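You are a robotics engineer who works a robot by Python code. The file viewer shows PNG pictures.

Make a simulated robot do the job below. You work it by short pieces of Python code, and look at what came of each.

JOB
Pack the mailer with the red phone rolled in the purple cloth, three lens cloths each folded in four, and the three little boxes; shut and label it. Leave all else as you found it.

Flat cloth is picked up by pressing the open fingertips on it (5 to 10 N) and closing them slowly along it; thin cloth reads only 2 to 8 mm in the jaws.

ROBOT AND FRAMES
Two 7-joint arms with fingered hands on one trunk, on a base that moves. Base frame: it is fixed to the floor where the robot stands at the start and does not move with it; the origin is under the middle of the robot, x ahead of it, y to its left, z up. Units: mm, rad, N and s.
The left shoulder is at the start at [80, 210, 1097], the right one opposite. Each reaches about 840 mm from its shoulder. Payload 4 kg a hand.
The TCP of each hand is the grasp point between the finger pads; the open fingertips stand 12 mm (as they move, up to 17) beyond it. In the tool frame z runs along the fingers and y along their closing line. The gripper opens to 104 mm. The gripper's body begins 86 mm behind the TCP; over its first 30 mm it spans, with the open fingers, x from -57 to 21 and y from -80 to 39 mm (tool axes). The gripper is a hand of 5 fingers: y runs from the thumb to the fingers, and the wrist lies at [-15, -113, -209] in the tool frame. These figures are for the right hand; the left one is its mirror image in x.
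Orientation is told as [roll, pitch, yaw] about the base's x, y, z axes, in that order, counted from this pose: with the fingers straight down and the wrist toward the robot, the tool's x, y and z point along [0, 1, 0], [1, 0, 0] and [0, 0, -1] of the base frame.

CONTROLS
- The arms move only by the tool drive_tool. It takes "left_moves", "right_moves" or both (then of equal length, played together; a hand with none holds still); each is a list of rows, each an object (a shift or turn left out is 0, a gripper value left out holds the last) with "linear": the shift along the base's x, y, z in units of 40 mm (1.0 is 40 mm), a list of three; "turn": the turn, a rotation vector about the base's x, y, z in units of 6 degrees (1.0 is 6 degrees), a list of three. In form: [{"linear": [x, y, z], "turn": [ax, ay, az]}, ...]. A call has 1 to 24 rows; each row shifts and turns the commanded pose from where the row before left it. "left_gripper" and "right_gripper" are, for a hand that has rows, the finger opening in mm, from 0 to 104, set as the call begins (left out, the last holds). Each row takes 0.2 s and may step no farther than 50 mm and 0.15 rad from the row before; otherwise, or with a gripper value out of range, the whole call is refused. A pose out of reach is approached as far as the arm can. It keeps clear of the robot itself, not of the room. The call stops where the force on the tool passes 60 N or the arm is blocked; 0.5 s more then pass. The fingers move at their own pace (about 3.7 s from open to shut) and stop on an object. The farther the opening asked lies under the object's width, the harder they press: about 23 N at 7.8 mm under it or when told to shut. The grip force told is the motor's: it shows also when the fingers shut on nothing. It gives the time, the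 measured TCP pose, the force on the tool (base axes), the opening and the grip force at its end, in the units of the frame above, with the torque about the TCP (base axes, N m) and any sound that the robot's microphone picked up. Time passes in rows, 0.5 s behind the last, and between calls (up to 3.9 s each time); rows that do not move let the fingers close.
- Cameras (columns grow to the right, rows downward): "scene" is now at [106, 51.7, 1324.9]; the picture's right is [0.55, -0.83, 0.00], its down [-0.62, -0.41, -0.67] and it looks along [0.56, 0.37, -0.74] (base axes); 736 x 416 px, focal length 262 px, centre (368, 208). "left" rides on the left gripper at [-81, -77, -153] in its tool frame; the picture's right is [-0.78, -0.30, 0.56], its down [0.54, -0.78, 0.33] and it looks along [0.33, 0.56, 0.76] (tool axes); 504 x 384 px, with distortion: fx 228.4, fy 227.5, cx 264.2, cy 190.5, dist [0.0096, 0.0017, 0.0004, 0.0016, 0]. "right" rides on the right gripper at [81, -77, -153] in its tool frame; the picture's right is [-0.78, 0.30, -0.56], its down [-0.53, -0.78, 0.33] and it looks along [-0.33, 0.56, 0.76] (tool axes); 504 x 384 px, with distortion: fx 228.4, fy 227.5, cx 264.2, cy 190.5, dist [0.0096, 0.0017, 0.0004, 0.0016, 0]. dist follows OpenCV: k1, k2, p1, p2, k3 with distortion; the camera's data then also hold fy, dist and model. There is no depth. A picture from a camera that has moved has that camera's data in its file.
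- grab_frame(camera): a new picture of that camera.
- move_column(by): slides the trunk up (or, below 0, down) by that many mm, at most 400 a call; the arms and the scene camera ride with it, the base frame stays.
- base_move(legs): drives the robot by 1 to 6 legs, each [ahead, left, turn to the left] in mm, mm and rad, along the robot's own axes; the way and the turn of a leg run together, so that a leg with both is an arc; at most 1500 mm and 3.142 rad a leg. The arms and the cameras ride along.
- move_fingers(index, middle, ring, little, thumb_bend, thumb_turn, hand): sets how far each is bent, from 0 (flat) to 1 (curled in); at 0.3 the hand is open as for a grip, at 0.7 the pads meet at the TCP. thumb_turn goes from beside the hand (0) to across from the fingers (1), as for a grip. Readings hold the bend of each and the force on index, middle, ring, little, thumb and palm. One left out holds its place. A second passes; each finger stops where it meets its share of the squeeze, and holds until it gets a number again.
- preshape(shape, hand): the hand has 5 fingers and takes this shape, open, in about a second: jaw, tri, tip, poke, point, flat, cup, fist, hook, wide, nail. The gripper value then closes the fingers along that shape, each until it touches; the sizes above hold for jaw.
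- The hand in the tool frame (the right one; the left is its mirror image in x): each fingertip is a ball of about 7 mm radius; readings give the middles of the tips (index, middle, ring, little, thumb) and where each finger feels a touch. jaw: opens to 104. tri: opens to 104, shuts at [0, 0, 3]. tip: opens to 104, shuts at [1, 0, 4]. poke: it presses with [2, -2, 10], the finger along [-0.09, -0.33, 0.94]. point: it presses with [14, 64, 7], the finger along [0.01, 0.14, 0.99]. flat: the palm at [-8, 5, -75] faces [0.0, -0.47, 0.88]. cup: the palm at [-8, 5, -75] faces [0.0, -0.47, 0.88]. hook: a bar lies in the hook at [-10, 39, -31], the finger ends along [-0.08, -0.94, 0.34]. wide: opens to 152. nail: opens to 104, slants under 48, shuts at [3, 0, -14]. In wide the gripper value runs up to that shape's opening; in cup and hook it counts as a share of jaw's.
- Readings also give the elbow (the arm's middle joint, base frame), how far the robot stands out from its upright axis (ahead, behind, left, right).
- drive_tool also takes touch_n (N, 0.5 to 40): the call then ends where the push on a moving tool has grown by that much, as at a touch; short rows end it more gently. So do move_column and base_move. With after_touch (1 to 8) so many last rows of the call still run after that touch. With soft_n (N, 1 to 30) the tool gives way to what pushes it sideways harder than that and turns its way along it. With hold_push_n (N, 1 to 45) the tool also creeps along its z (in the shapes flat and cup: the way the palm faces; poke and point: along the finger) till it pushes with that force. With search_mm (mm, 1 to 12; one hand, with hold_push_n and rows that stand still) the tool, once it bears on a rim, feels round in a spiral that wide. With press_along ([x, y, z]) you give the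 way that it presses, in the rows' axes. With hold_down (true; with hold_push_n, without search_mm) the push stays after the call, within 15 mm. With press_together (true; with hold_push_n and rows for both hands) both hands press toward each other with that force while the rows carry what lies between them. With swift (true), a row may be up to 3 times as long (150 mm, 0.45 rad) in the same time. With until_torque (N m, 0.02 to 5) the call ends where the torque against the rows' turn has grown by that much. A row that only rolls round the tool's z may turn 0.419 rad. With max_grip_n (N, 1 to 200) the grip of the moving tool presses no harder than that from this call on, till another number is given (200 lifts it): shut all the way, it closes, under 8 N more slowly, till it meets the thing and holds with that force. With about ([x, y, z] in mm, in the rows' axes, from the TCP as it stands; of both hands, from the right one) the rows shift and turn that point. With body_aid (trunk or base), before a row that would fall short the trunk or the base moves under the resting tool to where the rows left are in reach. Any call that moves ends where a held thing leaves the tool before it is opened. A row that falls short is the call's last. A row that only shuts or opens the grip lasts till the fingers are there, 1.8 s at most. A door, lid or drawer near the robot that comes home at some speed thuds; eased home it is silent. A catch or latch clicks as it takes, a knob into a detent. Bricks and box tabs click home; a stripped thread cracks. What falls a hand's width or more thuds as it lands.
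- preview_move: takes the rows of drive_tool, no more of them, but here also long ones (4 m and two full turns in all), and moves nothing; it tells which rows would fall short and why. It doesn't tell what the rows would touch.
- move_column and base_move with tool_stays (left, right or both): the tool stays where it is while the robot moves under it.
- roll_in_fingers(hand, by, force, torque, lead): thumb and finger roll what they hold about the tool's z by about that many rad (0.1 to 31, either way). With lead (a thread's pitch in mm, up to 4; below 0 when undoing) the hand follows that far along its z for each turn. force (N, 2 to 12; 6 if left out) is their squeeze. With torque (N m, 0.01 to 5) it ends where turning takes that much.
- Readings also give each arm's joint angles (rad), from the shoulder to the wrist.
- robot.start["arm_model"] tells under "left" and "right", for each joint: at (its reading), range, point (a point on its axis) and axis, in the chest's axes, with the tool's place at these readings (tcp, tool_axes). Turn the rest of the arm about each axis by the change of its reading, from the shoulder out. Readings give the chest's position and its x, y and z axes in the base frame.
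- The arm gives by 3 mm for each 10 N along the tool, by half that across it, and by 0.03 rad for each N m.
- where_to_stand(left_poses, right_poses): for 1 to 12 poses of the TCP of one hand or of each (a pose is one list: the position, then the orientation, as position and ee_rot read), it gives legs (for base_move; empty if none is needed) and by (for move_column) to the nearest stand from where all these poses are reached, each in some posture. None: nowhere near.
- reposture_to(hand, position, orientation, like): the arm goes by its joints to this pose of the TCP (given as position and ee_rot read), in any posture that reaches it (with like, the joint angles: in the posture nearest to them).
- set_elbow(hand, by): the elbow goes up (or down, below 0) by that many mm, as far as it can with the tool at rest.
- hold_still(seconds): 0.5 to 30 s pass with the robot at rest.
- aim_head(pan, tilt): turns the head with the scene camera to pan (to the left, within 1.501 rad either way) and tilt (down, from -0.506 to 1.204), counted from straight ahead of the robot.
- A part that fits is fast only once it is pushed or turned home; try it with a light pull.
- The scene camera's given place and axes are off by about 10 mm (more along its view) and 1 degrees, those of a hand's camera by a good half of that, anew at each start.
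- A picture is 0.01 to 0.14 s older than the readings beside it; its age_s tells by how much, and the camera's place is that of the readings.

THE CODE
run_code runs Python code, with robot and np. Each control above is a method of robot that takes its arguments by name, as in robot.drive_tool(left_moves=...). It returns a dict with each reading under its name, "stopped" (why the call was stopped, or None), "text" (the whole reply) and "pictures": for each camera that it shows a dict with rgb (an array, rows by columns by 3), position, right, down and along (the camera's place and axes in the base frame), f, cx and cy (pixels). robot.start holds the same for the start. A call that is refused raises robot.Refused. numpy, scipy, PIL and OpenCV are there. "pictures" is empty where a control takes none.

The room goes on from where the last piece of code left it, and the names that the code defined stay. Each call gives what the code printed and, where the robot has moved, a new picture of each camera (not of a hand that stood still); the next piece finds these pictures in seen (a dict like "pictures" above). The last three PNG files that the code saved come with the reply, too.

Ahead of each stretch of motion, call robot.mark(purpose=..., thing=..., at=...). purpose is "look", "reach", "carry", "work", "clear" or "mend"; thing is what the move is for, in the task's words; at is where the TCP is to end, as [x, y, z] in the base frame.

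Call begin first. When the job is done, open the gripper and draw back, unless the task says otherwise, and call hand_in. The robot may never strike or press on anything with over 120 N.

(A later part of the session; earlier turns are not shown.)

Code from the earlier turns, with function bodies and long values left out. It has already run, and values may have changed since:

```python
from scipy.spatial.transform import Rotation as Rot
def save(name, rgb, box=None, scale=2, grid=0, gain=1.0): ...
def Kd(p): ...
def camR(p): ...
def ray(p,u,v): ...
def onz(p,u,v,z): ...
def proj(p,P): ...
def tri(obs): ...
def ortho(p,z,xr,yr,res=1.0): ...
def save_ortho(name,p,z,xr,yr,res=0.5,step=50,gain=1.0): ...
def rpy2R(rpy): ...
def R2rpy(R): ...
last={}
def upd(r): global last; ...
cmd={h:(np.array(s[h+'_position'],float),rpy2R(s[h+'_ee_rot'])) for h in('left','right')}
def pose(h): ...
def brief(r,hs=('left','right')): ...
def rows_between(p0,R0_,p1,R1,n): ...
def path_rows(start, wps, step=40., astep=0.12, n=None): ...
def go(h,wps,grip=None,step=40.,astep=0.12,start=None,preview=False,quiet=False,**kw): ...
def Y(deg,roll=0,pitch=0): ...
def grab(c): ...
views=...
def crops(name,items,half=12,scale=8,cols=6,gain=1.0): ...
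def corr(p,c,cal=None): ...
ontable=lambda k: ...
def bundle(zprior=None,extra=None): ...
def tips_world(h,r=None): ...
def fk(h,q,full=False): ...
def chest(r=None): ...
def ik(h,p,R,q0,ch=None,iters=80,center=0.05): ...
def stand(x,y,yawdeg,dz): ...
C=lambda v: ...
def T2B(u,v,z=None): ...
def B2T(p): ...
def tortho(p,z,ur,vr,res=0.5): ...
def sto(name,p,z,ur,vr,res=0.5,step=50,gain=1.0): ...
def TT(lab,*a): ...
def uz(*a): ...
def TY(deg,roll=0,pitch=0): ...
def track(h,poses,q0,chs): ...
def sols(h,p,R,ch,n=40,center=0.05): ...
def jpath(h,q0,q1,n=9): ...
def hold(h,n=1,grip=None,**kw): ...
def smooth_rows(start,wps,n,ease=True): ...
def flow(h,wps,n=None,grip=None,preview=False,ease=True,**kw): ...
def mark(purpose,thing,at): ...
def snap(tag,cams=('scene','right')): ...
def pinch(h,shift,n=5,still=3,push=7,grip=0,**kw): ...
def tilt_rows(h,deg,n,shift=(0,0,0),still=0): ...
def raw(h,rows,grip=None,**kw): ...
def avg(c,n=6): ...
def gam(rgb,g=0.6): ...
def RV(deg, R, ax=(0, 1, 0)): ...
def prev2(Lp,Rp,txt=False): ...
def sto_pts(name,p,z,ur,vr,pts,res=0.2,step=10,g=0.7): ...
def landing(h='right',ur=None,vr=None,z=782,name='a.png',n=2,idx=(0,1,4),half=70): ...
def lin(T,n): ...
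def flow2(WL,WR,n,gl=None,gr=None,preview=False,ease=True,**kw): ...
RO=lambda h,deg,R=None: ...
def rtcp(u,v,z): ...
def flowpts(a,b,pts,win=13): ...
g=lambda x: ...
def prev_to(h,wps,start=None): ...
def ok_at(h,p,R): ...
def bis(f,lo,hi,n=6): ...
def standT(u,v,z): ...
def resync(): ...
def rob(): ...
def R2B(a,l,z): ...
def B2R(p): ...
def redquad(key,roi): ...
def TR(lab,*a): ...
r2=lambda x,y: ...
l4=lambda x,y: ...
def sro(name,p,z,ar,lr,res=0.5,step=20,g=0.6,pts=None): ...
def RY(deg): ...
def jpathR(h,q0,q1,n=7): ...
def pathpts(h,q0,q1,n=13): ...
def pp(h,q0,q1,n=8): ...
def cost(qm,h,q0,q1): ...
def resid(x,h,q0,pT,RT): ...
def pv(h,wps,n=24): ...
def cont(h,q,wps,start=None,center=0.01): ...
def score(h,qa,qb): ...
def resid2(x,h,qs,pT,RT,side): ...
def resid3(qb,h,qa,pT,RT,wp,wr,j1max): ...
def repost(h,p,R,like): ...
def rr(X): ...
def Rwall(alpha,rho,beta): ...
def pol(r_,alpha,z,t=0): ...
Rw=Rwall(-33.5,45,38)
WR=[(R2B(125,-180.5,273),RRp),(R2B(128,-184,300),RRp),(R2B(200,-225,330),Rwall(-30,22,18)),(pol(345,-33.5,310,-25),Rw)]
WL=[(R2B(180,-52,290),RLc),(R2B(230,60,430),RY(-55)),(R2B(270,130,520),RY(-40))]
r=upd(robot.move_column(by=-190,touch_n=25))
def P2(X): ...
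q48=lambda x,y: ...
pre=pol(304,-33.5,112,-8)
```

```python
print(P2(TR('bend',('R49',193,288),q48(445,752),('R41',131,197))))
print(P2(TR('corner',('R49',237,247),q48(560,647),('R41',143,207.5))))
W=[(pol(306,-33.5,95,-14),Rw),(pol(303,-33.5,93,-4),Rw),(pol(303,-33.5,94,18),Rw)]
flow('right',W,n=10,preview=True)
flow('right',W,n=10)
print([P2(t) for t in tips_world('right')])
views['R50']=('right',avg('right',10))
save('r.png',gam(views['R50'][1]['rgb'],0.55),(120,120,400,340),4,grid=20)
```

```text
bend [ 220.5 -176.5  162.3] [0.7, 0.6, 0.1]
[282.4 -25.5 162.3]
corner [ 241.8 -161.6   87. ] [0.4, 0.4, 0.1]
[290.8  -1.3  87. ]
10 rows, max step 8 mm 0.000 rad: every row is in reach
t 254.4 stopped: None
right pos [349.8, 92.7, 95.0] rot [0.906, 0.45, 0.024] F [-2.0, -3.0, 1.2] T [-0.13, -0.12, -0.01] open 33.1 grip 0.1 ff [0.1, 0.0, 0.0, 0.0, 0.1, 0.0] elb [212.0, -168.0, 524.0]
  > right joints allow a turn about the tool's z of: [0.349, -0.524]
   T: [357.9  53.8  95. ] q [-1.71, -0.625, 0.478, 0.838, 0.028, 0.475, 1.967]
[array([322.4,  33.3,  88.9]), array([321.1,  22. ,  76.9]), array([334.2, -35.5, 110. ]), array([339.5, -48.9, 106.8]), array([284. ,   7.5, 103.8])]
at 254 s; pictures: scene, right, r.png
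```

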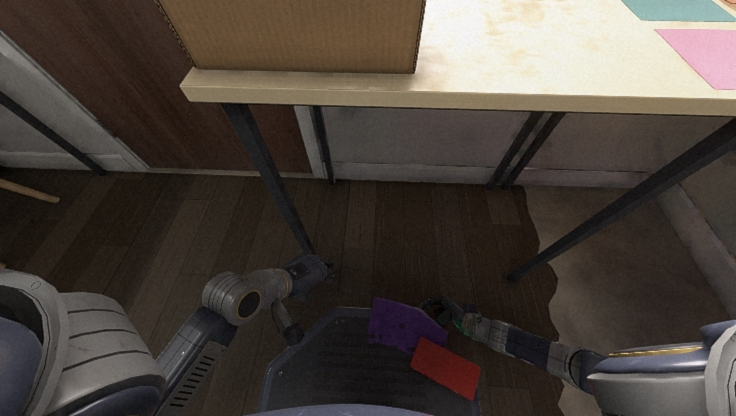

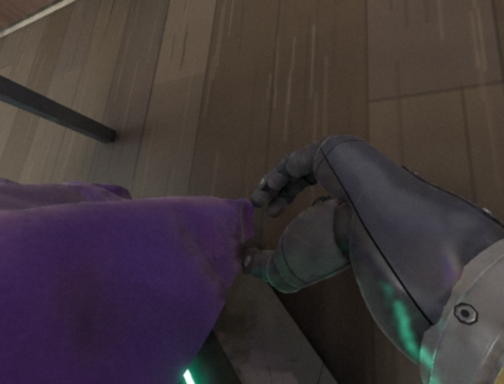

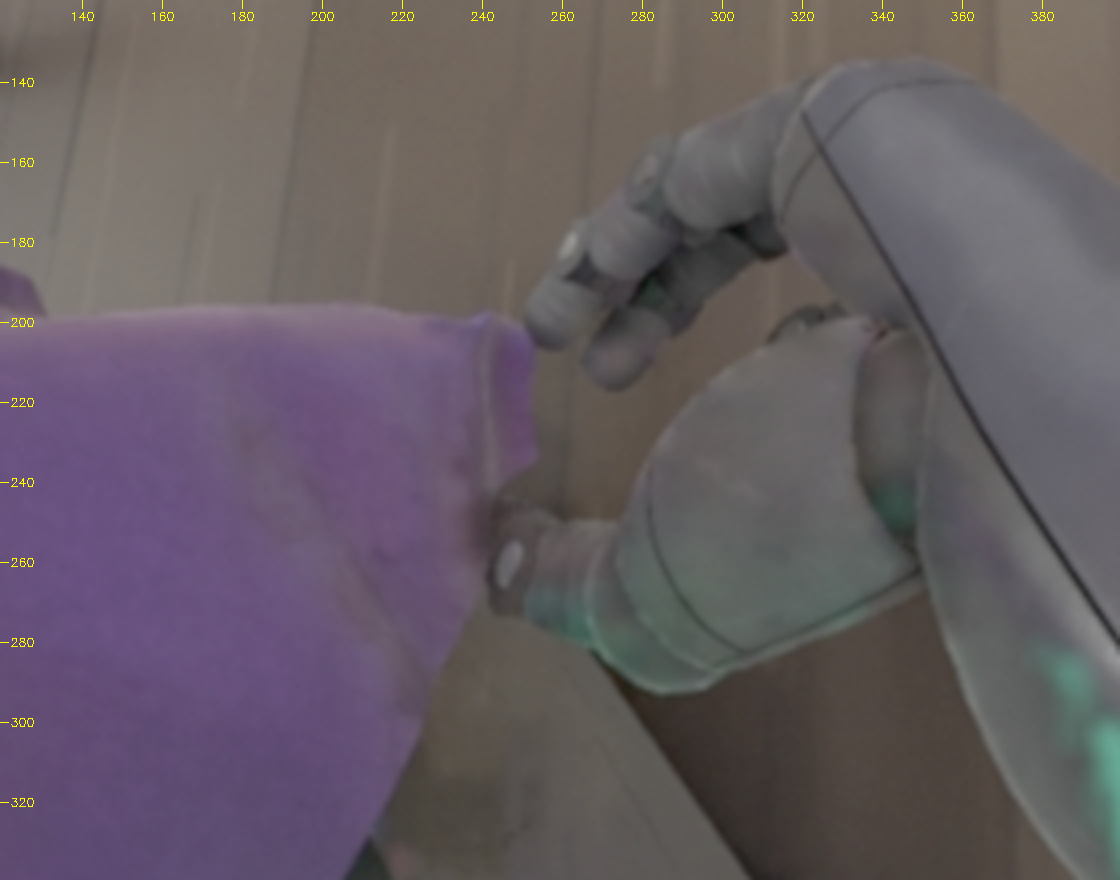

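```python
W=[(pol(301.5,-33.5,112,36),Rwall(-30,45,38))]
flow('right',W,n=5,preview=True)
flow('right',W,n=5)
print([P2(t) for t in tips_world('right')])
views['R51']=('right',avg('right',10))
save('r.png',gam(views['R51'][1]['rgb'],0.55),(120,120,400,340),4,grid=20)
```

```text
5 rows, max step 7 mm 0.017 rad: every row is in reach
t 255.9 stopped: None
right pos [356.6, 109.2, 113.6] rot [0.906, 0.454, 0.086] F [-0.5, -3.2, 2.0] T [-0.16, 0.04, 0.0] open 33.1 grip 0.1 ff [0.1, 0.0, 0.0, 0.0, 0.0, 0.1] elb [217.0, -175.0, 531.0]
  > right joints allow a turn about the tool's z of: [0.175, -0.524]
   T: [366.4  69.4 113.6] q [-1.735, -0.661, 0.527, 0.942, -0.164, 0.415, 2.124]
[array([322.1,  52. , 107.5]), array([320.9,  40.7,  95.4]), array([334.3, -15.8, 128.6]), array([339.5, -29. , 125.4]), array([283.9,  24. , 122.5])]
at 256 s; pictures: scene, right, r.png
```

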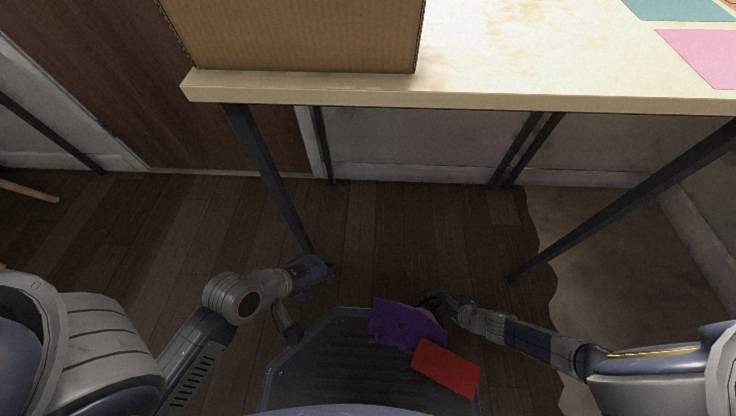

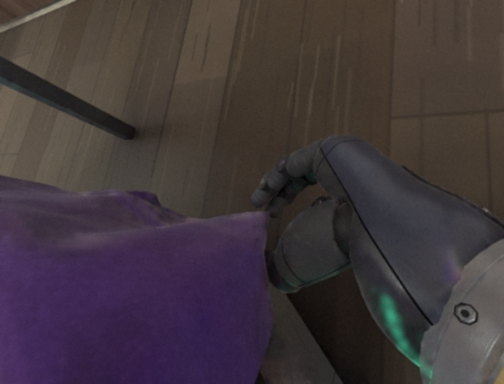

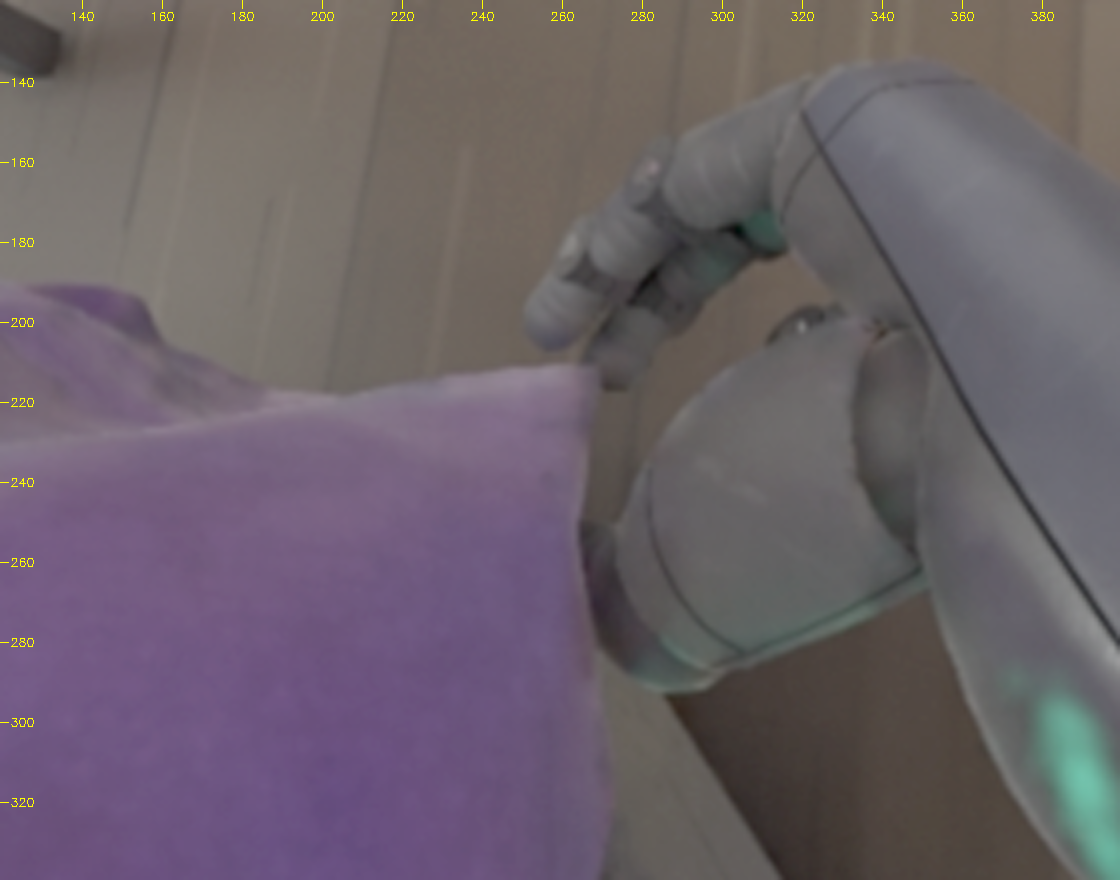

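```python
Rw2=Rwall(-30,45,38)
flow('right',[(pol(302,-33.5,119,37),Rw2)],n=7,grip=0,max_grip_n=7)
views['R52']=('right',avg('right',6))
save('a.png',gam(views['R52'][1]['rgb'],0.55),(120,120,400,340),3)
mark('mend','purple cloth',pol(345,-33.5,190,10))
flow('right',[(pol(345,-33.5,190,10),Rwall(-25,38,28))],n=6)
views['R53']=('right',avg('right',6))
save('r.png',gam(views['R53'][1]['rgb'],0.55),None,2)
save('s.png',gam(avg('scene',6)['rgb'],0.5),(300,250,540,416),4)
```

```text
t 259.7 stopped: None
right pos [358.3, 109.7, 119.9] rot [0.906, 0.454, 0.086] F [0.3, -3.2, 0.0] T [0.07, 0.13, 0.13] open 0.0 grip 7.4 ff [0.0, 0.0, 0.0, 0.1, 0.0, 0.1] elb [219.0, -179.0, 535.0]
  > right joints allow a turn about the tool's z of: [0.175, -0.524]
   T: [368.2  69.7 119.9] q [-1.735, -0.682, 0.522, 0.979, -0.159, 0.398, 2.133]
t 261.3 stopped: None
right pos [383.7, 65.7, 191.6] rot [0.726, 0.377, -0.014] F [-2.9, -2.0, 0.9] T [-0.03, -0.12, -0.19] open 0.0 grip 7.0 ff [0.0, 0.0, 0.0, 0.1, 0.0, 0.0] elb [221.0, -237.0, 605.0]
  > right joints allow a turn about the tool's z of: [1.571, -1.396]
   T: [388.6  23.2 191.6] q [-1.681, -0.981, 0.482, 1.421, -0.141, 0.084, 2.15]
at 262 s; pictures: scene, right, a.png, r.png, s.png
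```

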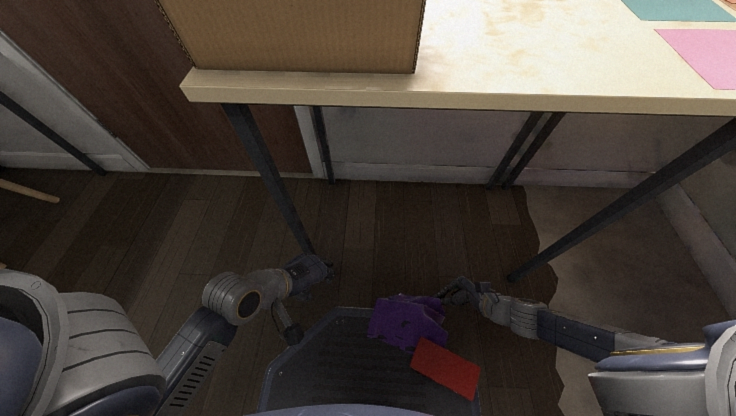

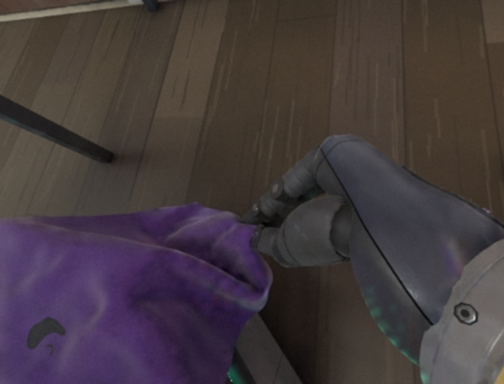

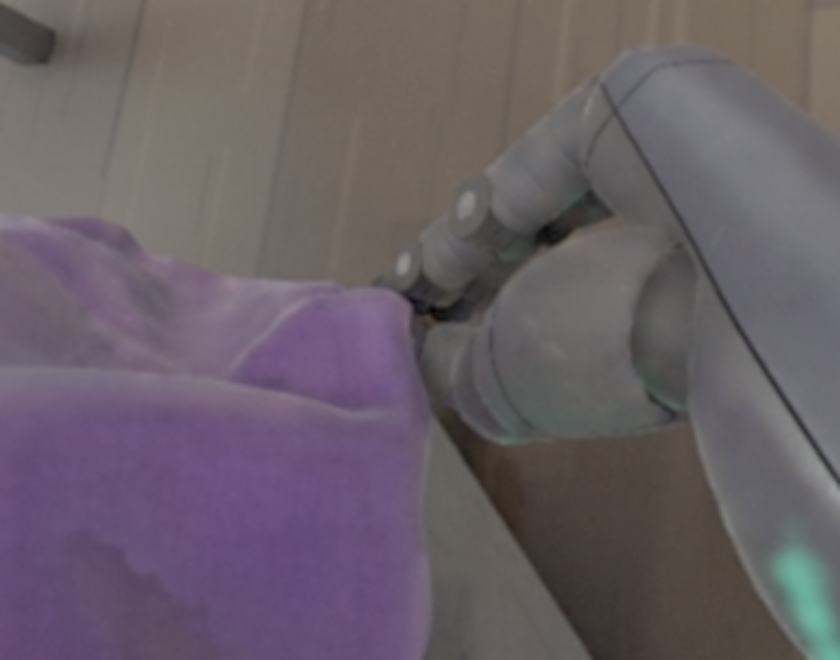

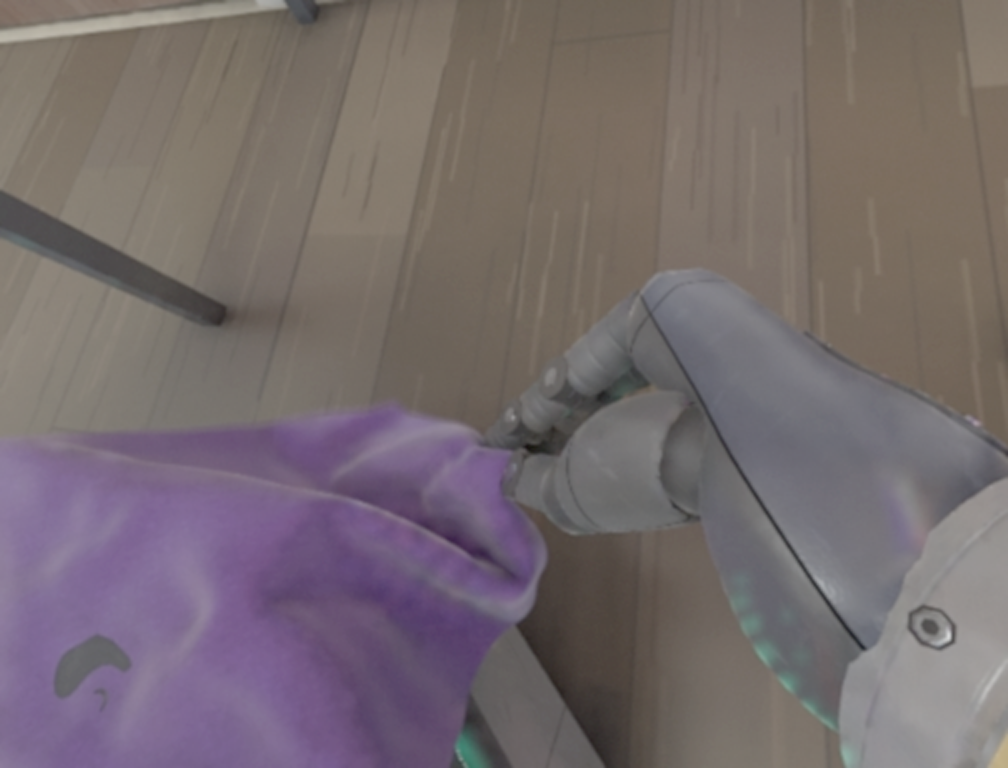

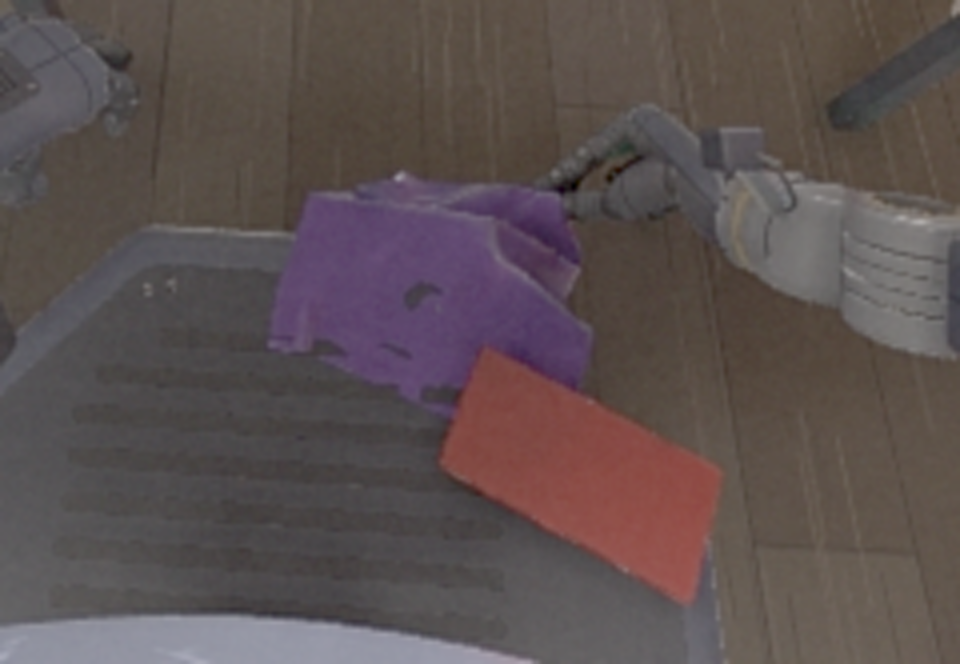

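```python
W=[(R2B(280,-180,275),Rwall(-12,28,16)),(R2B(215,-160,340),Rwall(5,15,5))]
if flow('right',W,n=9,preview=True):
    mark('carry','purple cloth',R2B(215,-160,640))
    flow('right',W,n=9)
    save('a.png',gam(avg('scene',4)['rgb'],0.5),(300,250,540,416),3)
    if last['right_grip_force']>5:
        r=upd(robot.move_column(by=300)); brief(r); resync()
        views['L54']=('left',avg('left',8)); views['R54']=('right',avg('right',8)); views['S54']=('scene',avg('scene',8))
        save('s.png',gam(views['S54'][1]['rgb'],0.5),(300,230,560,416),4)
        save('l.png',gam(views['L54'][1]['rgb'],0.55),None,2)
```

```text
9 rows, max step 29 mm 0.083 rad: every row is in reach
t 264.2 stopped: None
right pos [303.6, 80.2, 342.1] rot [0.265, 0.082, 0.211] F [-0.1, -1.8, 0.8] T [0.15, 0.12, 0.17] open 0.0 grip 6.8 ff [0.0, 0.1, 0.1, 0.0, 0.1, 0.1] elb [72.0, -245.0, 655.0]
  > right joints allow a turn about the tool's z of: [1.571, 0.0]
   T: [310.6  46.4 342.1] q [-1.115, -1.161, 0.283, 2.278, -0.119, -0.611, 1.141]
t 268.4 stopped: None
left pos [327.1, 380.7, 630.2] rot [-0.002, 0.004, -0.597] F [-0.6, 1.2, 0.6] T [-0.04, -0.21, -0.14] open 41.9 grip 0.1 ff [0.0, 0.0, 0.1, 0.1, 0.1, 0.1] elb [-48.0, 537.0, 837.0]
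right pos [304.2, 79.8, 640.5] rot [0.267, 0.084, 0.211] F [-0.4, 1.3, 0.3] T [-0.4, 0.06, -0.1] open 0.0 grip 7.2 ff [0.1, 0.1, 0.0, 0.1, 0.0, 0.1] elb [73.0, -245.0, 955.0]
at 269 s; pictures: scene, right, left, a.png, s.png, l.png
```

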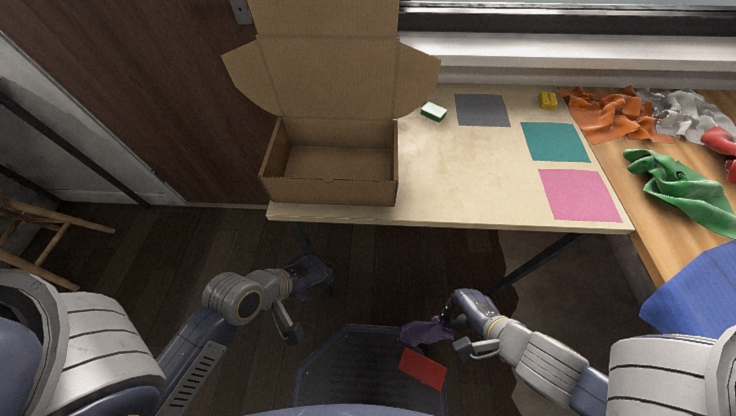

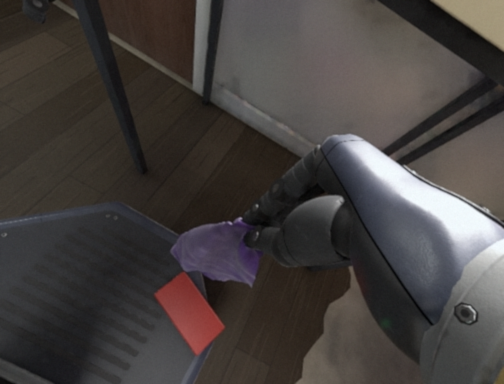

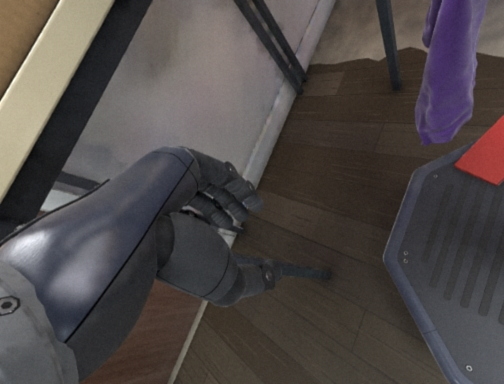

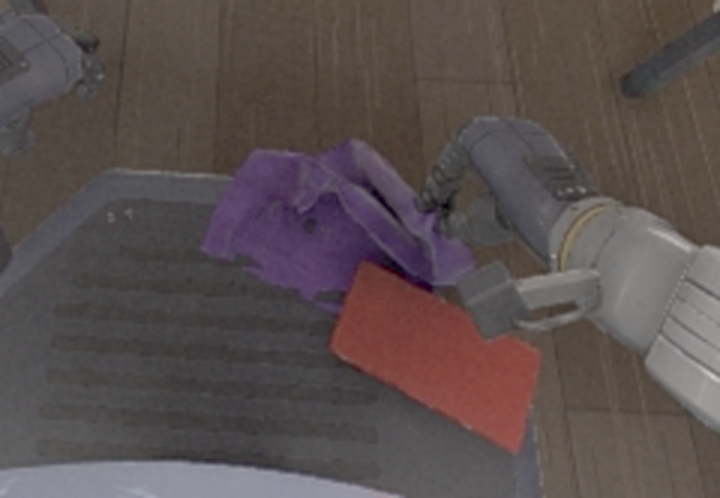

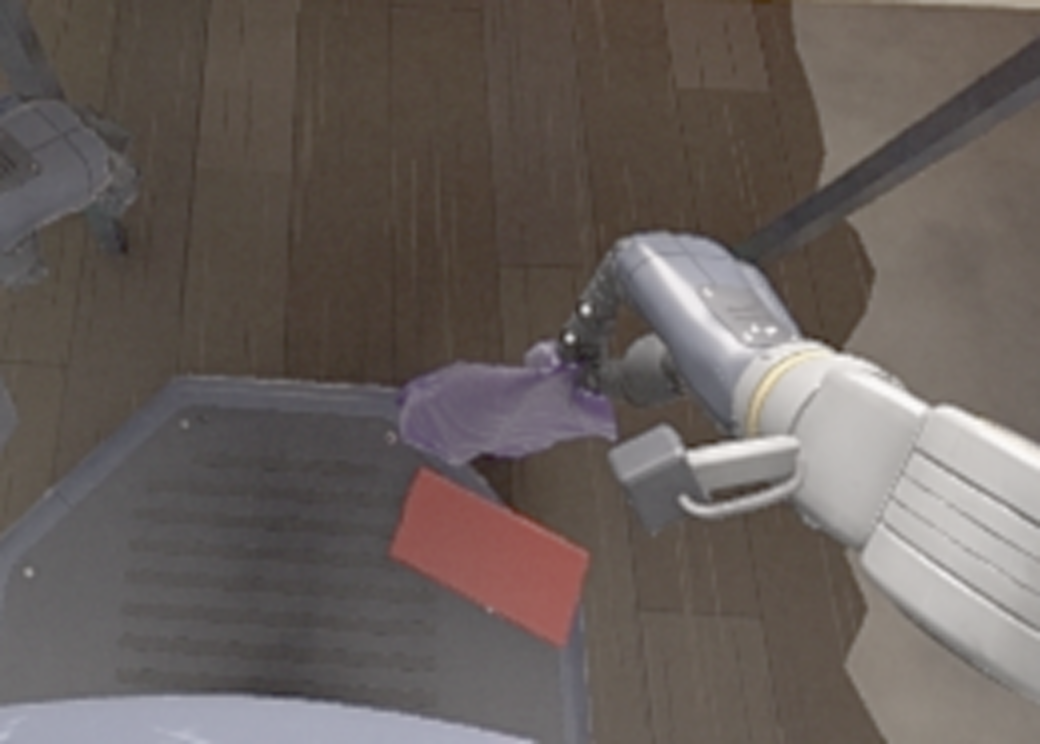

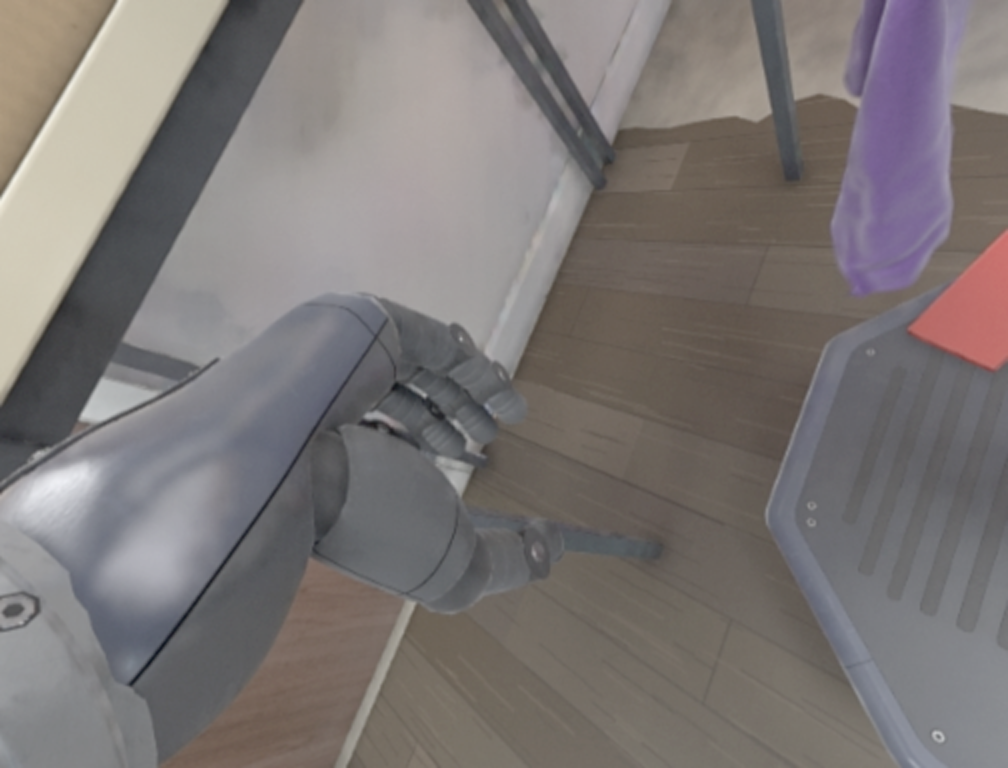

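```python
mark('carry','purple cloth',R2B(270,-110,930))
r=upd(robot.move_column(by=200)); resync()
def RP(yaw,pitch,roll=0):
    # robot-relative: yaw about z, then fingers swung forward (along tool y) by pitch, then rolled about tool z
    R=RY(yaw); R=R@Rot.from_rotvec([-np.radians(pitch),0,0]).as_matrix(); return R@Rot.from_rotvec([0,0,np.radians(roll)]).as_matrix()
print(RP(0,30)[:,2])
WR=[(R2B(275,-120,930),Rwall(15,10,10))]
WL=[(R2B(262,120,790),RP(-70,35))]
if flow2(WL,WR,9,preview=True):
    flow2(WL,WR,9)
    robot.hold_still(seconds=1.0)
    views['L55']=('left',avg('left',6)); views['R55']=('right',avg('right',6)); views['S55']=('scene',avg('scene',6))
    save('s.png',gam(views['S55'][1]['rgb'],0.55),(360,240,500,360),7,grid=10)
    save('l.png',gam(views['L55'][1]['rgb'],0.6),None,2.5,grid=20)
    save('r.png',gam(views['R55'][1]['rgb'],0.55),(150,180,310,320),6,grid=10)
```

```text
[ 0.5  0.1 -0.9]
max step 15 mm 0.104 rad: every row is in reach
t 275.2 stopped: None
left pos [319.7, 366.9, 790.5] rot [-0.005, -0.611, -1.115] F [-0.4, 0.2, -0.4] T [-0.15, -0.17, 0.08] open 41.9 grip 0.1 ff [0.0, 0.1, 0.0, 0.0, 0.1, 0.1] elb [-24.0, 576.0, 1040.0]
right pos [358.9, 129.5, 931.1] rot [0.175, 0.171, 0.398] F [-1.8, -3.4, 1.5] T [0.29, -0.11, 0.01] open 0.0 grip 6.5 ff [0.1, 0.0, 0.1, 0.0, 0.0, 0.1] elb [183.0, -204.0, 1054.0]
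  > left joints allow a turn about the tool's z of: [2.618, -3.142]
  > right joints allow a turn about the tool's z of: [0.524, -1.396]
   left T: [358.  329.6 790.5] q [-0.894, -0.714, 0.644, 1.566, 2.002, -1.026, -2.037]
   right T: [370.9  89.3 931.1] q [-1.578, -0.794, 0.99, 2.428, 0.483, -1.381, 0.74]
at 276 s; pictures: scene, right, left, s.png, l.png, r.png
```

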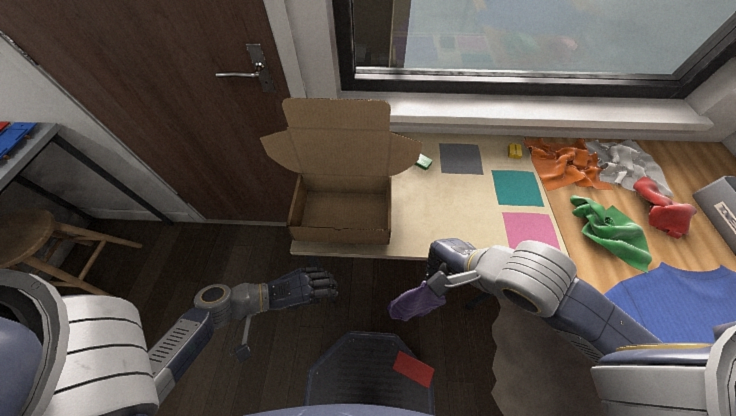

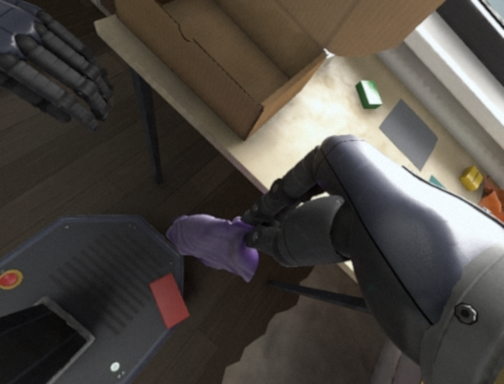

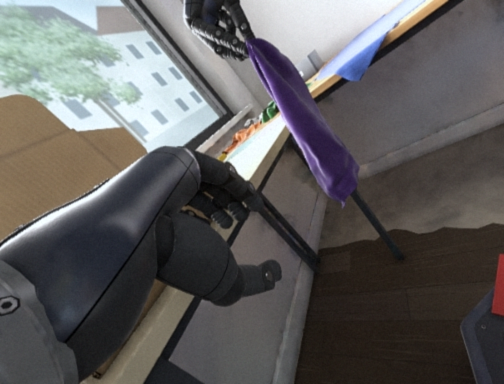

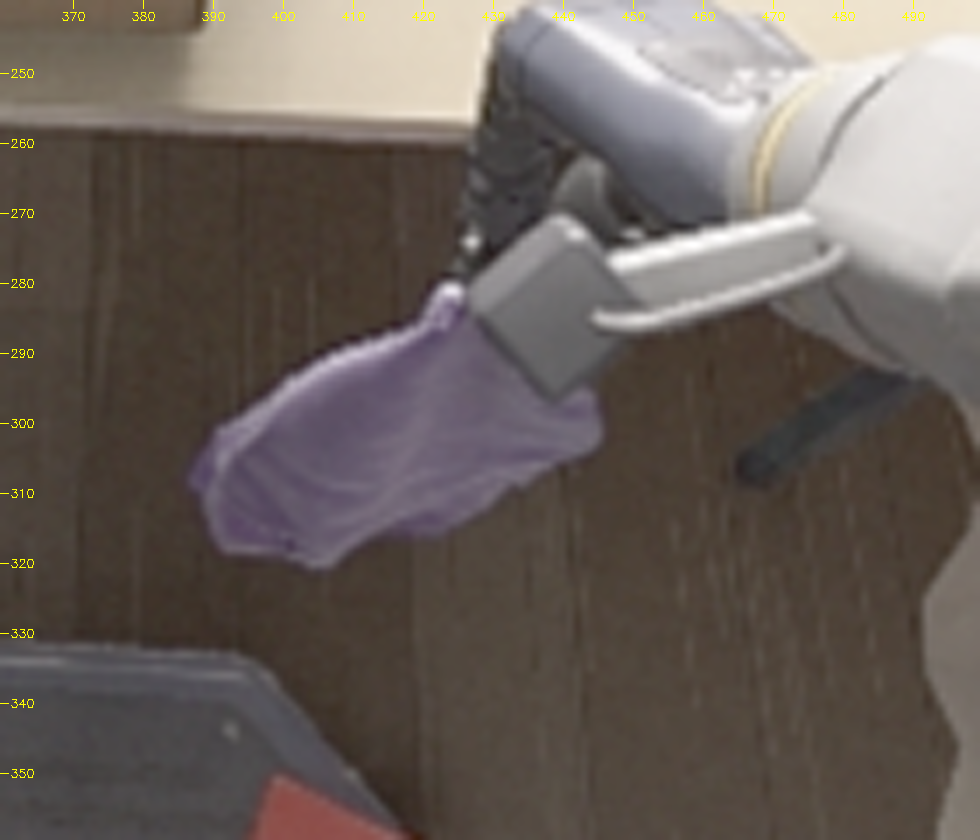

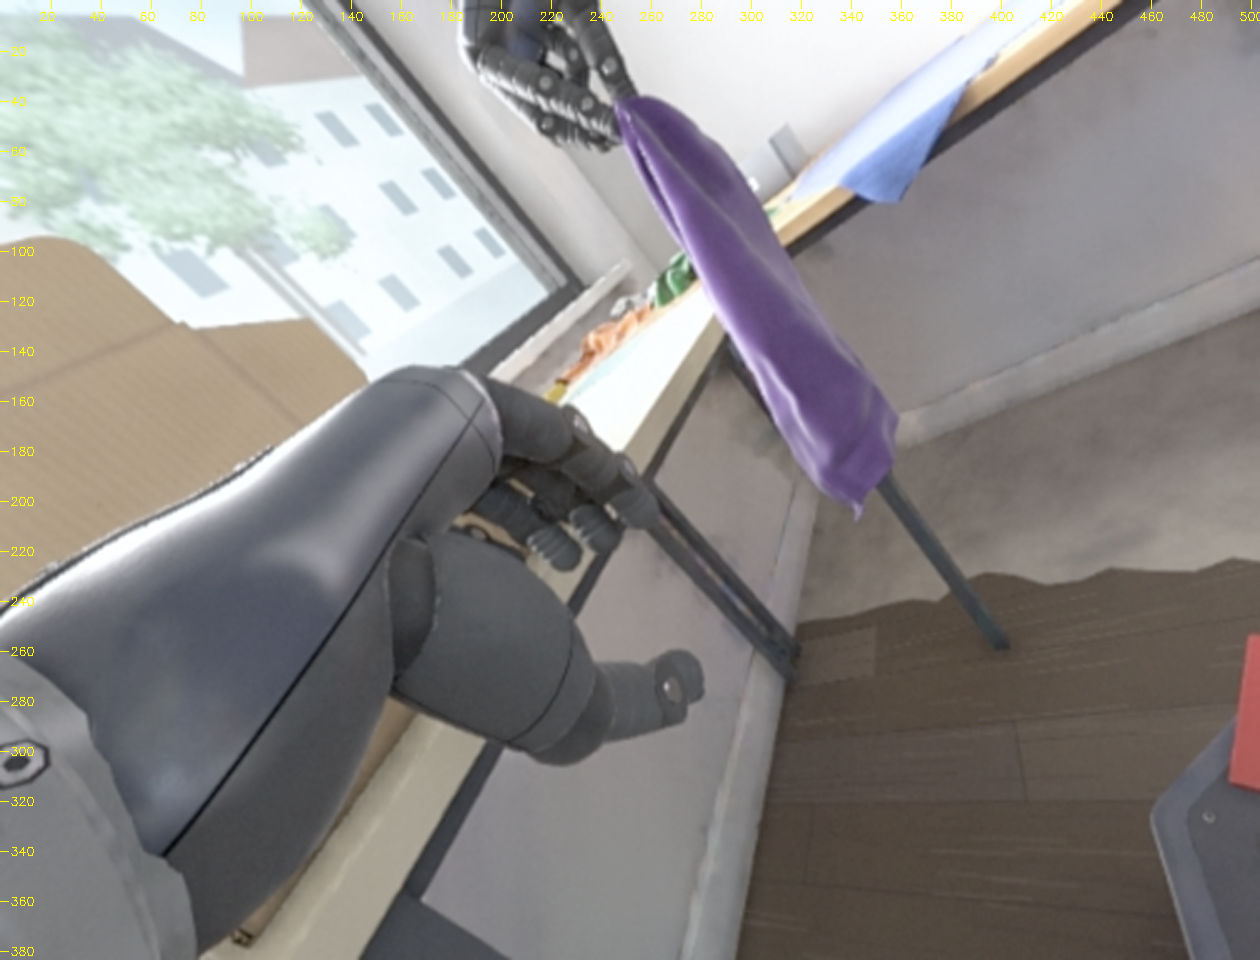

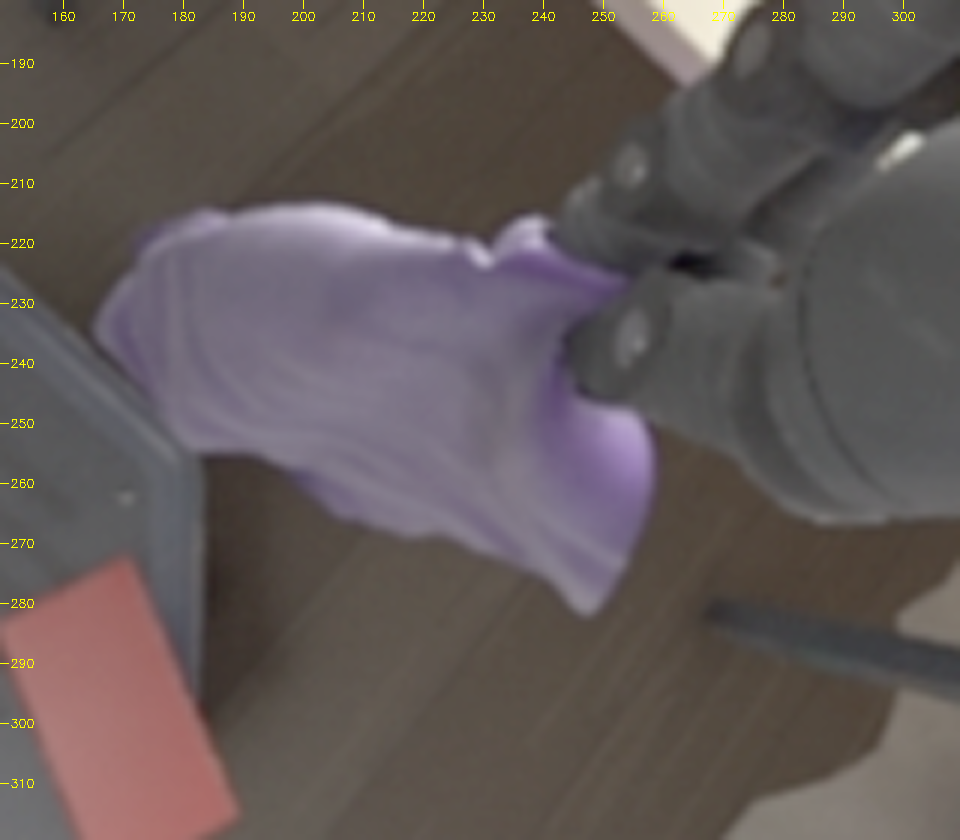

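```python
W=[(R2B(285,-100,930),Rwall(60,5,10)),(R2B(280,-80,930),Rwall(105,0,10))]
if flow('right',W,n=14,preview=True):
    flow('right',W,n=14)
    robot.hold_still(seconds=1.5)
    views['L56']=('left',avg('left',6)); views['R56']=('right',avg('right',6)); views['S56']=('scene',avg('scene',6))
    save('s.png',gam(views['S56'][1]['rgb'],0.55),(340,230,480,350),7,grid=10)
    save('l.png',gam(views['L56'][1]['rgb'],0.55),(200,0,420,250),4,grid=20)
    save('r.png',gam(views['R56'][1]['rgb'],0.55),(150,180,310,320),6,grid=10)
```

```text
14 rows, max step 4 mm 0.124 rad: every row is in reach
t 282.5 stopped: None
right pos [359.7, 170.4, 931.5] rot [-0.002, 0.173, 1.943] F [0.5, 0.4, 2.0] T [-0.21, 0.04, 0.12] open 0.0 grip 6.7 ff [0.0, 0.0, 0.1, 0.0, 0.0, 0.0] elb [221.0, -44.0, 967.0]
  > right joints allow a turn about the tool's z of: [0.524, -3.316]
   T: [376.2 129.9 931.5] q [0.799, 0.281, -1.183, 2.114, 0.82, -1.995, -1.021]
at 284 s; pictures: scene, right, s.png, l.png, r.png
```

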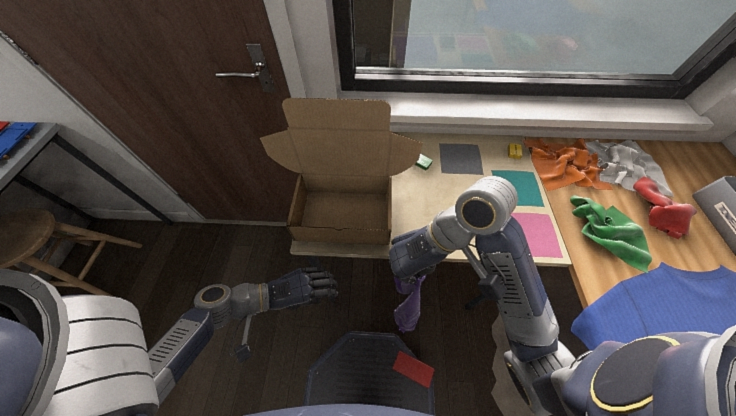

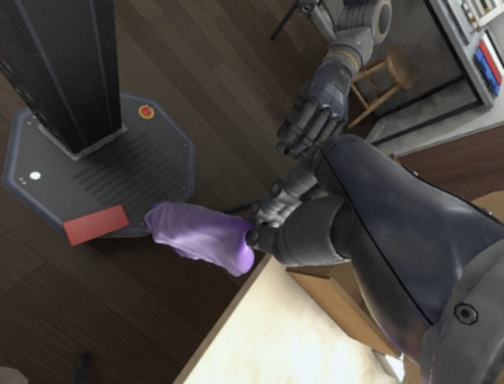

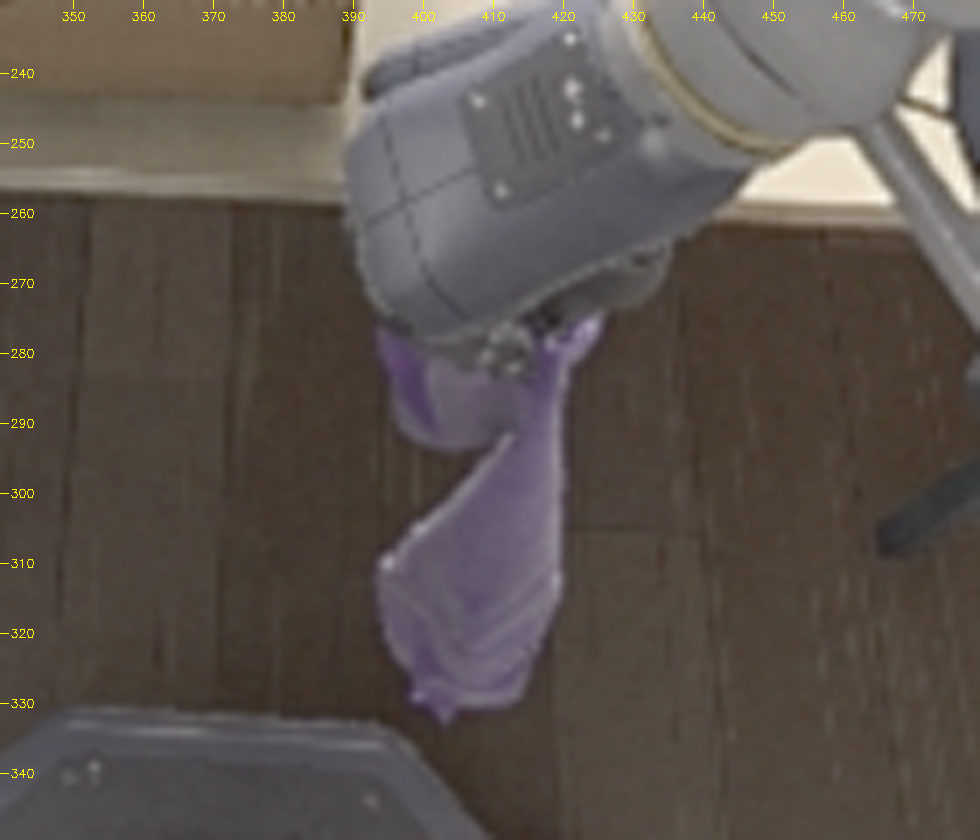

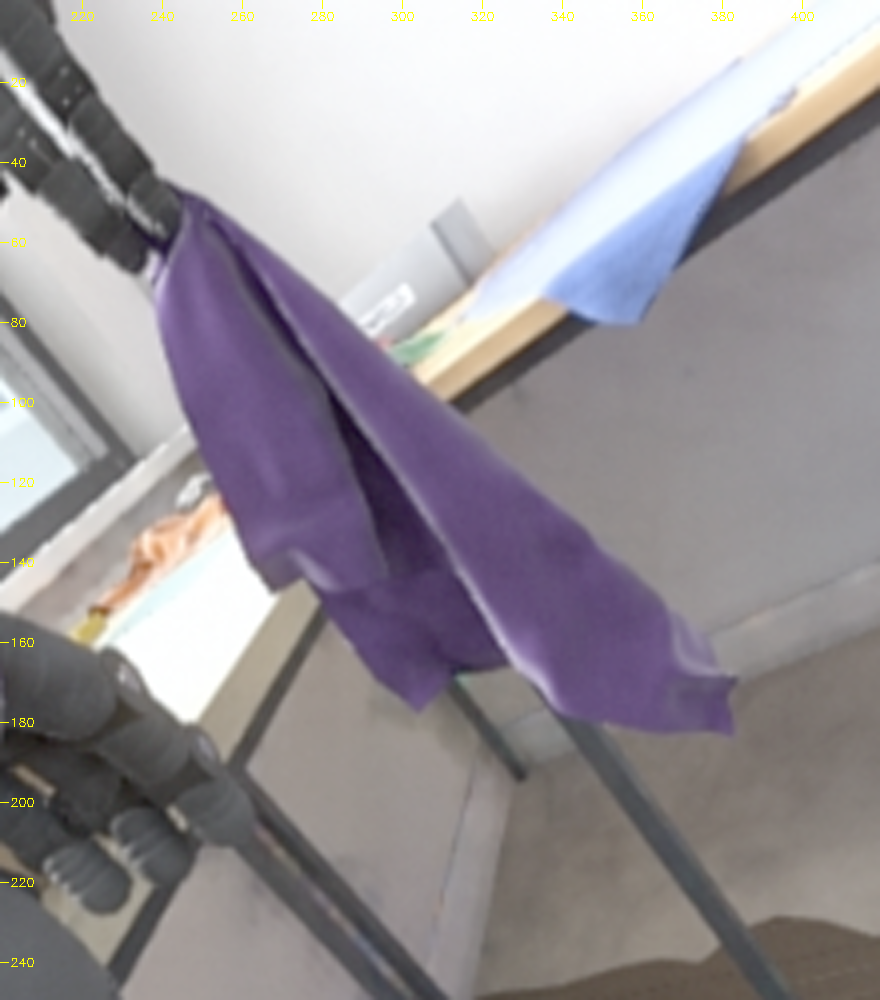

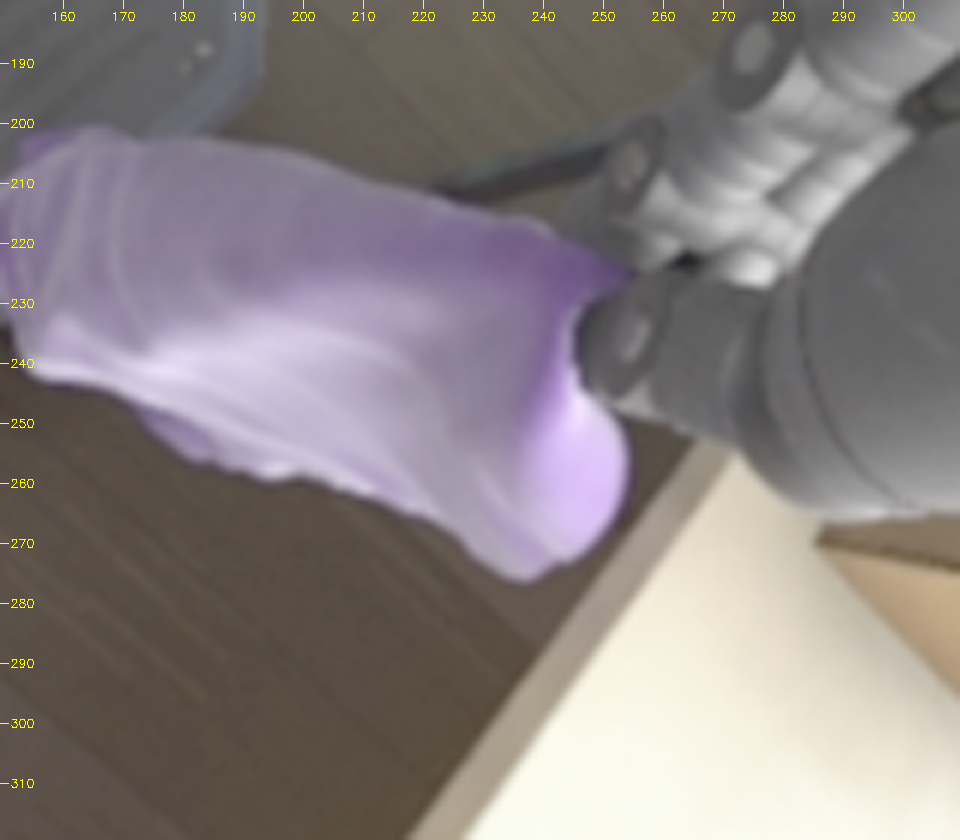

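```python
pL=C('L56'); pS=C('S56'); held=pose('right')[0]
for nm,uv in (('corner',(267.5,147)),('fold',(296,143)),('nb2',(304,177)),('far',(382,183)),('edge mid',(249,110))):
    o,d=ray(pL,*uv); print(nm)
    for t in (260,280,300,320,340,360,400):
        X=o+d*t; print('   ',t,B2R(X),round(np.linalg.norm(X-held)),np.round(proj(pS,X)[0]),np.round(proj(C('R56'),X)[0]))
print(B2R(pL['position']))
save('l.png',gam(views['L56'][1]['rgb'],0.5),(230,90,330,190),10,grid=10)
```

```text
corner
    260 [268.4  17.1 824.6] 144 [367. 292.] [258. 174.]
    280 [278.9   0.5 820.9] 136 [374. 288.] [254. 187.]
    300 [289.5 -16.2 817.3] 131 [381. 285.] [251. 201.]
    320 [300.  -32.8 813.6] 128 [387. 282.] [247. 216.]
    340 [310.5 -49.4 810. ] 129 [394. 278.] [243. 230.]
    360 [321.1 -66.  806.4] 132 [401. 275.] [239. 245.]
    400 [342.2 -99.2 799.1] 148 [413. 269.] [232. 275.]
fold
    260 [242.9   6.7 808.6] 154 [370. 305.] [236. 167.]
    280 [251.5 -10.7 803.7] 148 [378. 302.] [231. 180.]
    300 [260.1 -28.1 798.9] 143 [385. 299.] [226. 194.]
    320 [268.7 -45.5 794. ] 142 [392. 297.] [220. 207.]
    340 [277.2 -62.9 789.1] 143 [399. 294.] [214. 221.]
    360 [285.8 -80.3 784.3] 147 [405. 292.] [209. 235.]
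    400 [ 303.  -115.1  774.5] 163 [418. 287.] [197. 264.]
nb2
    260 [251.5  23.8 774.9] 190 [364. 304.] [238. 171.]
    280 [260.8   7.7 767.4] 187 [370. 301.] [234. 183.]
    300 [270.   -8.4 759.9] 186 [377. 298.] [229. 194.]
    320 [279.3 -24.5 752.5] 187 [383. 296.] [225. 206.]
    340 [288.5 -40.6 745. ] 191 [389. 293.] [220. 218.]
    360 [297.8 -56.7 737.5] 196 [395. 291.] [216. 230.]
    400 [316.3 -88.9 722.6] 212 [406. 286.] [207. 253.]
far
    260 [186.7  21.7 730.7] 243 [363. 334.] [201. 149.]
    280 [191.    5.5 719.8] 245 [369. 333.] [194. 158.]
    300 [195.3 -10.8 709. ] 248 [376. 333.] [187. 168.]
    320 [199.5 -27.  698.1] 252 [382. 332.] [181. 177.]
    340 [203.8 -43.3 687.3] 258 [388. 331.] [174. 186.]
    360 [208.  -59.5 676.4] 266 [394. 330.] [167. 196.]
    400 [216.5 -92.  654.7] 284 [404. 329.] [154. 214.]
edge mid
    260 [262.7   8.6 867.4] 110 [370. 290.] [268. 166.]
    280 [272.8  -8.7 867. ] 96 [378. 286.] [264. 181.]
    300 [282.9 -26.  866.7] 84 [386. 282.] [261. 197.]
    320 [293.  -43.2 866.3] 75 [393. 278.] [258. 214.]
    340 [303.1 -60.5 866. ] 72 [401. 274.] [254. 231.]
    360 [313.2 -77.7 865.6] 74 [408. 271.] [250. 250.]
    400 [ 333.4 -112.2  864.9] 91 [423. 263.] [242. 289.]
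[131.4 232.9 871.9]
at 284 s; pictures: l.png
```

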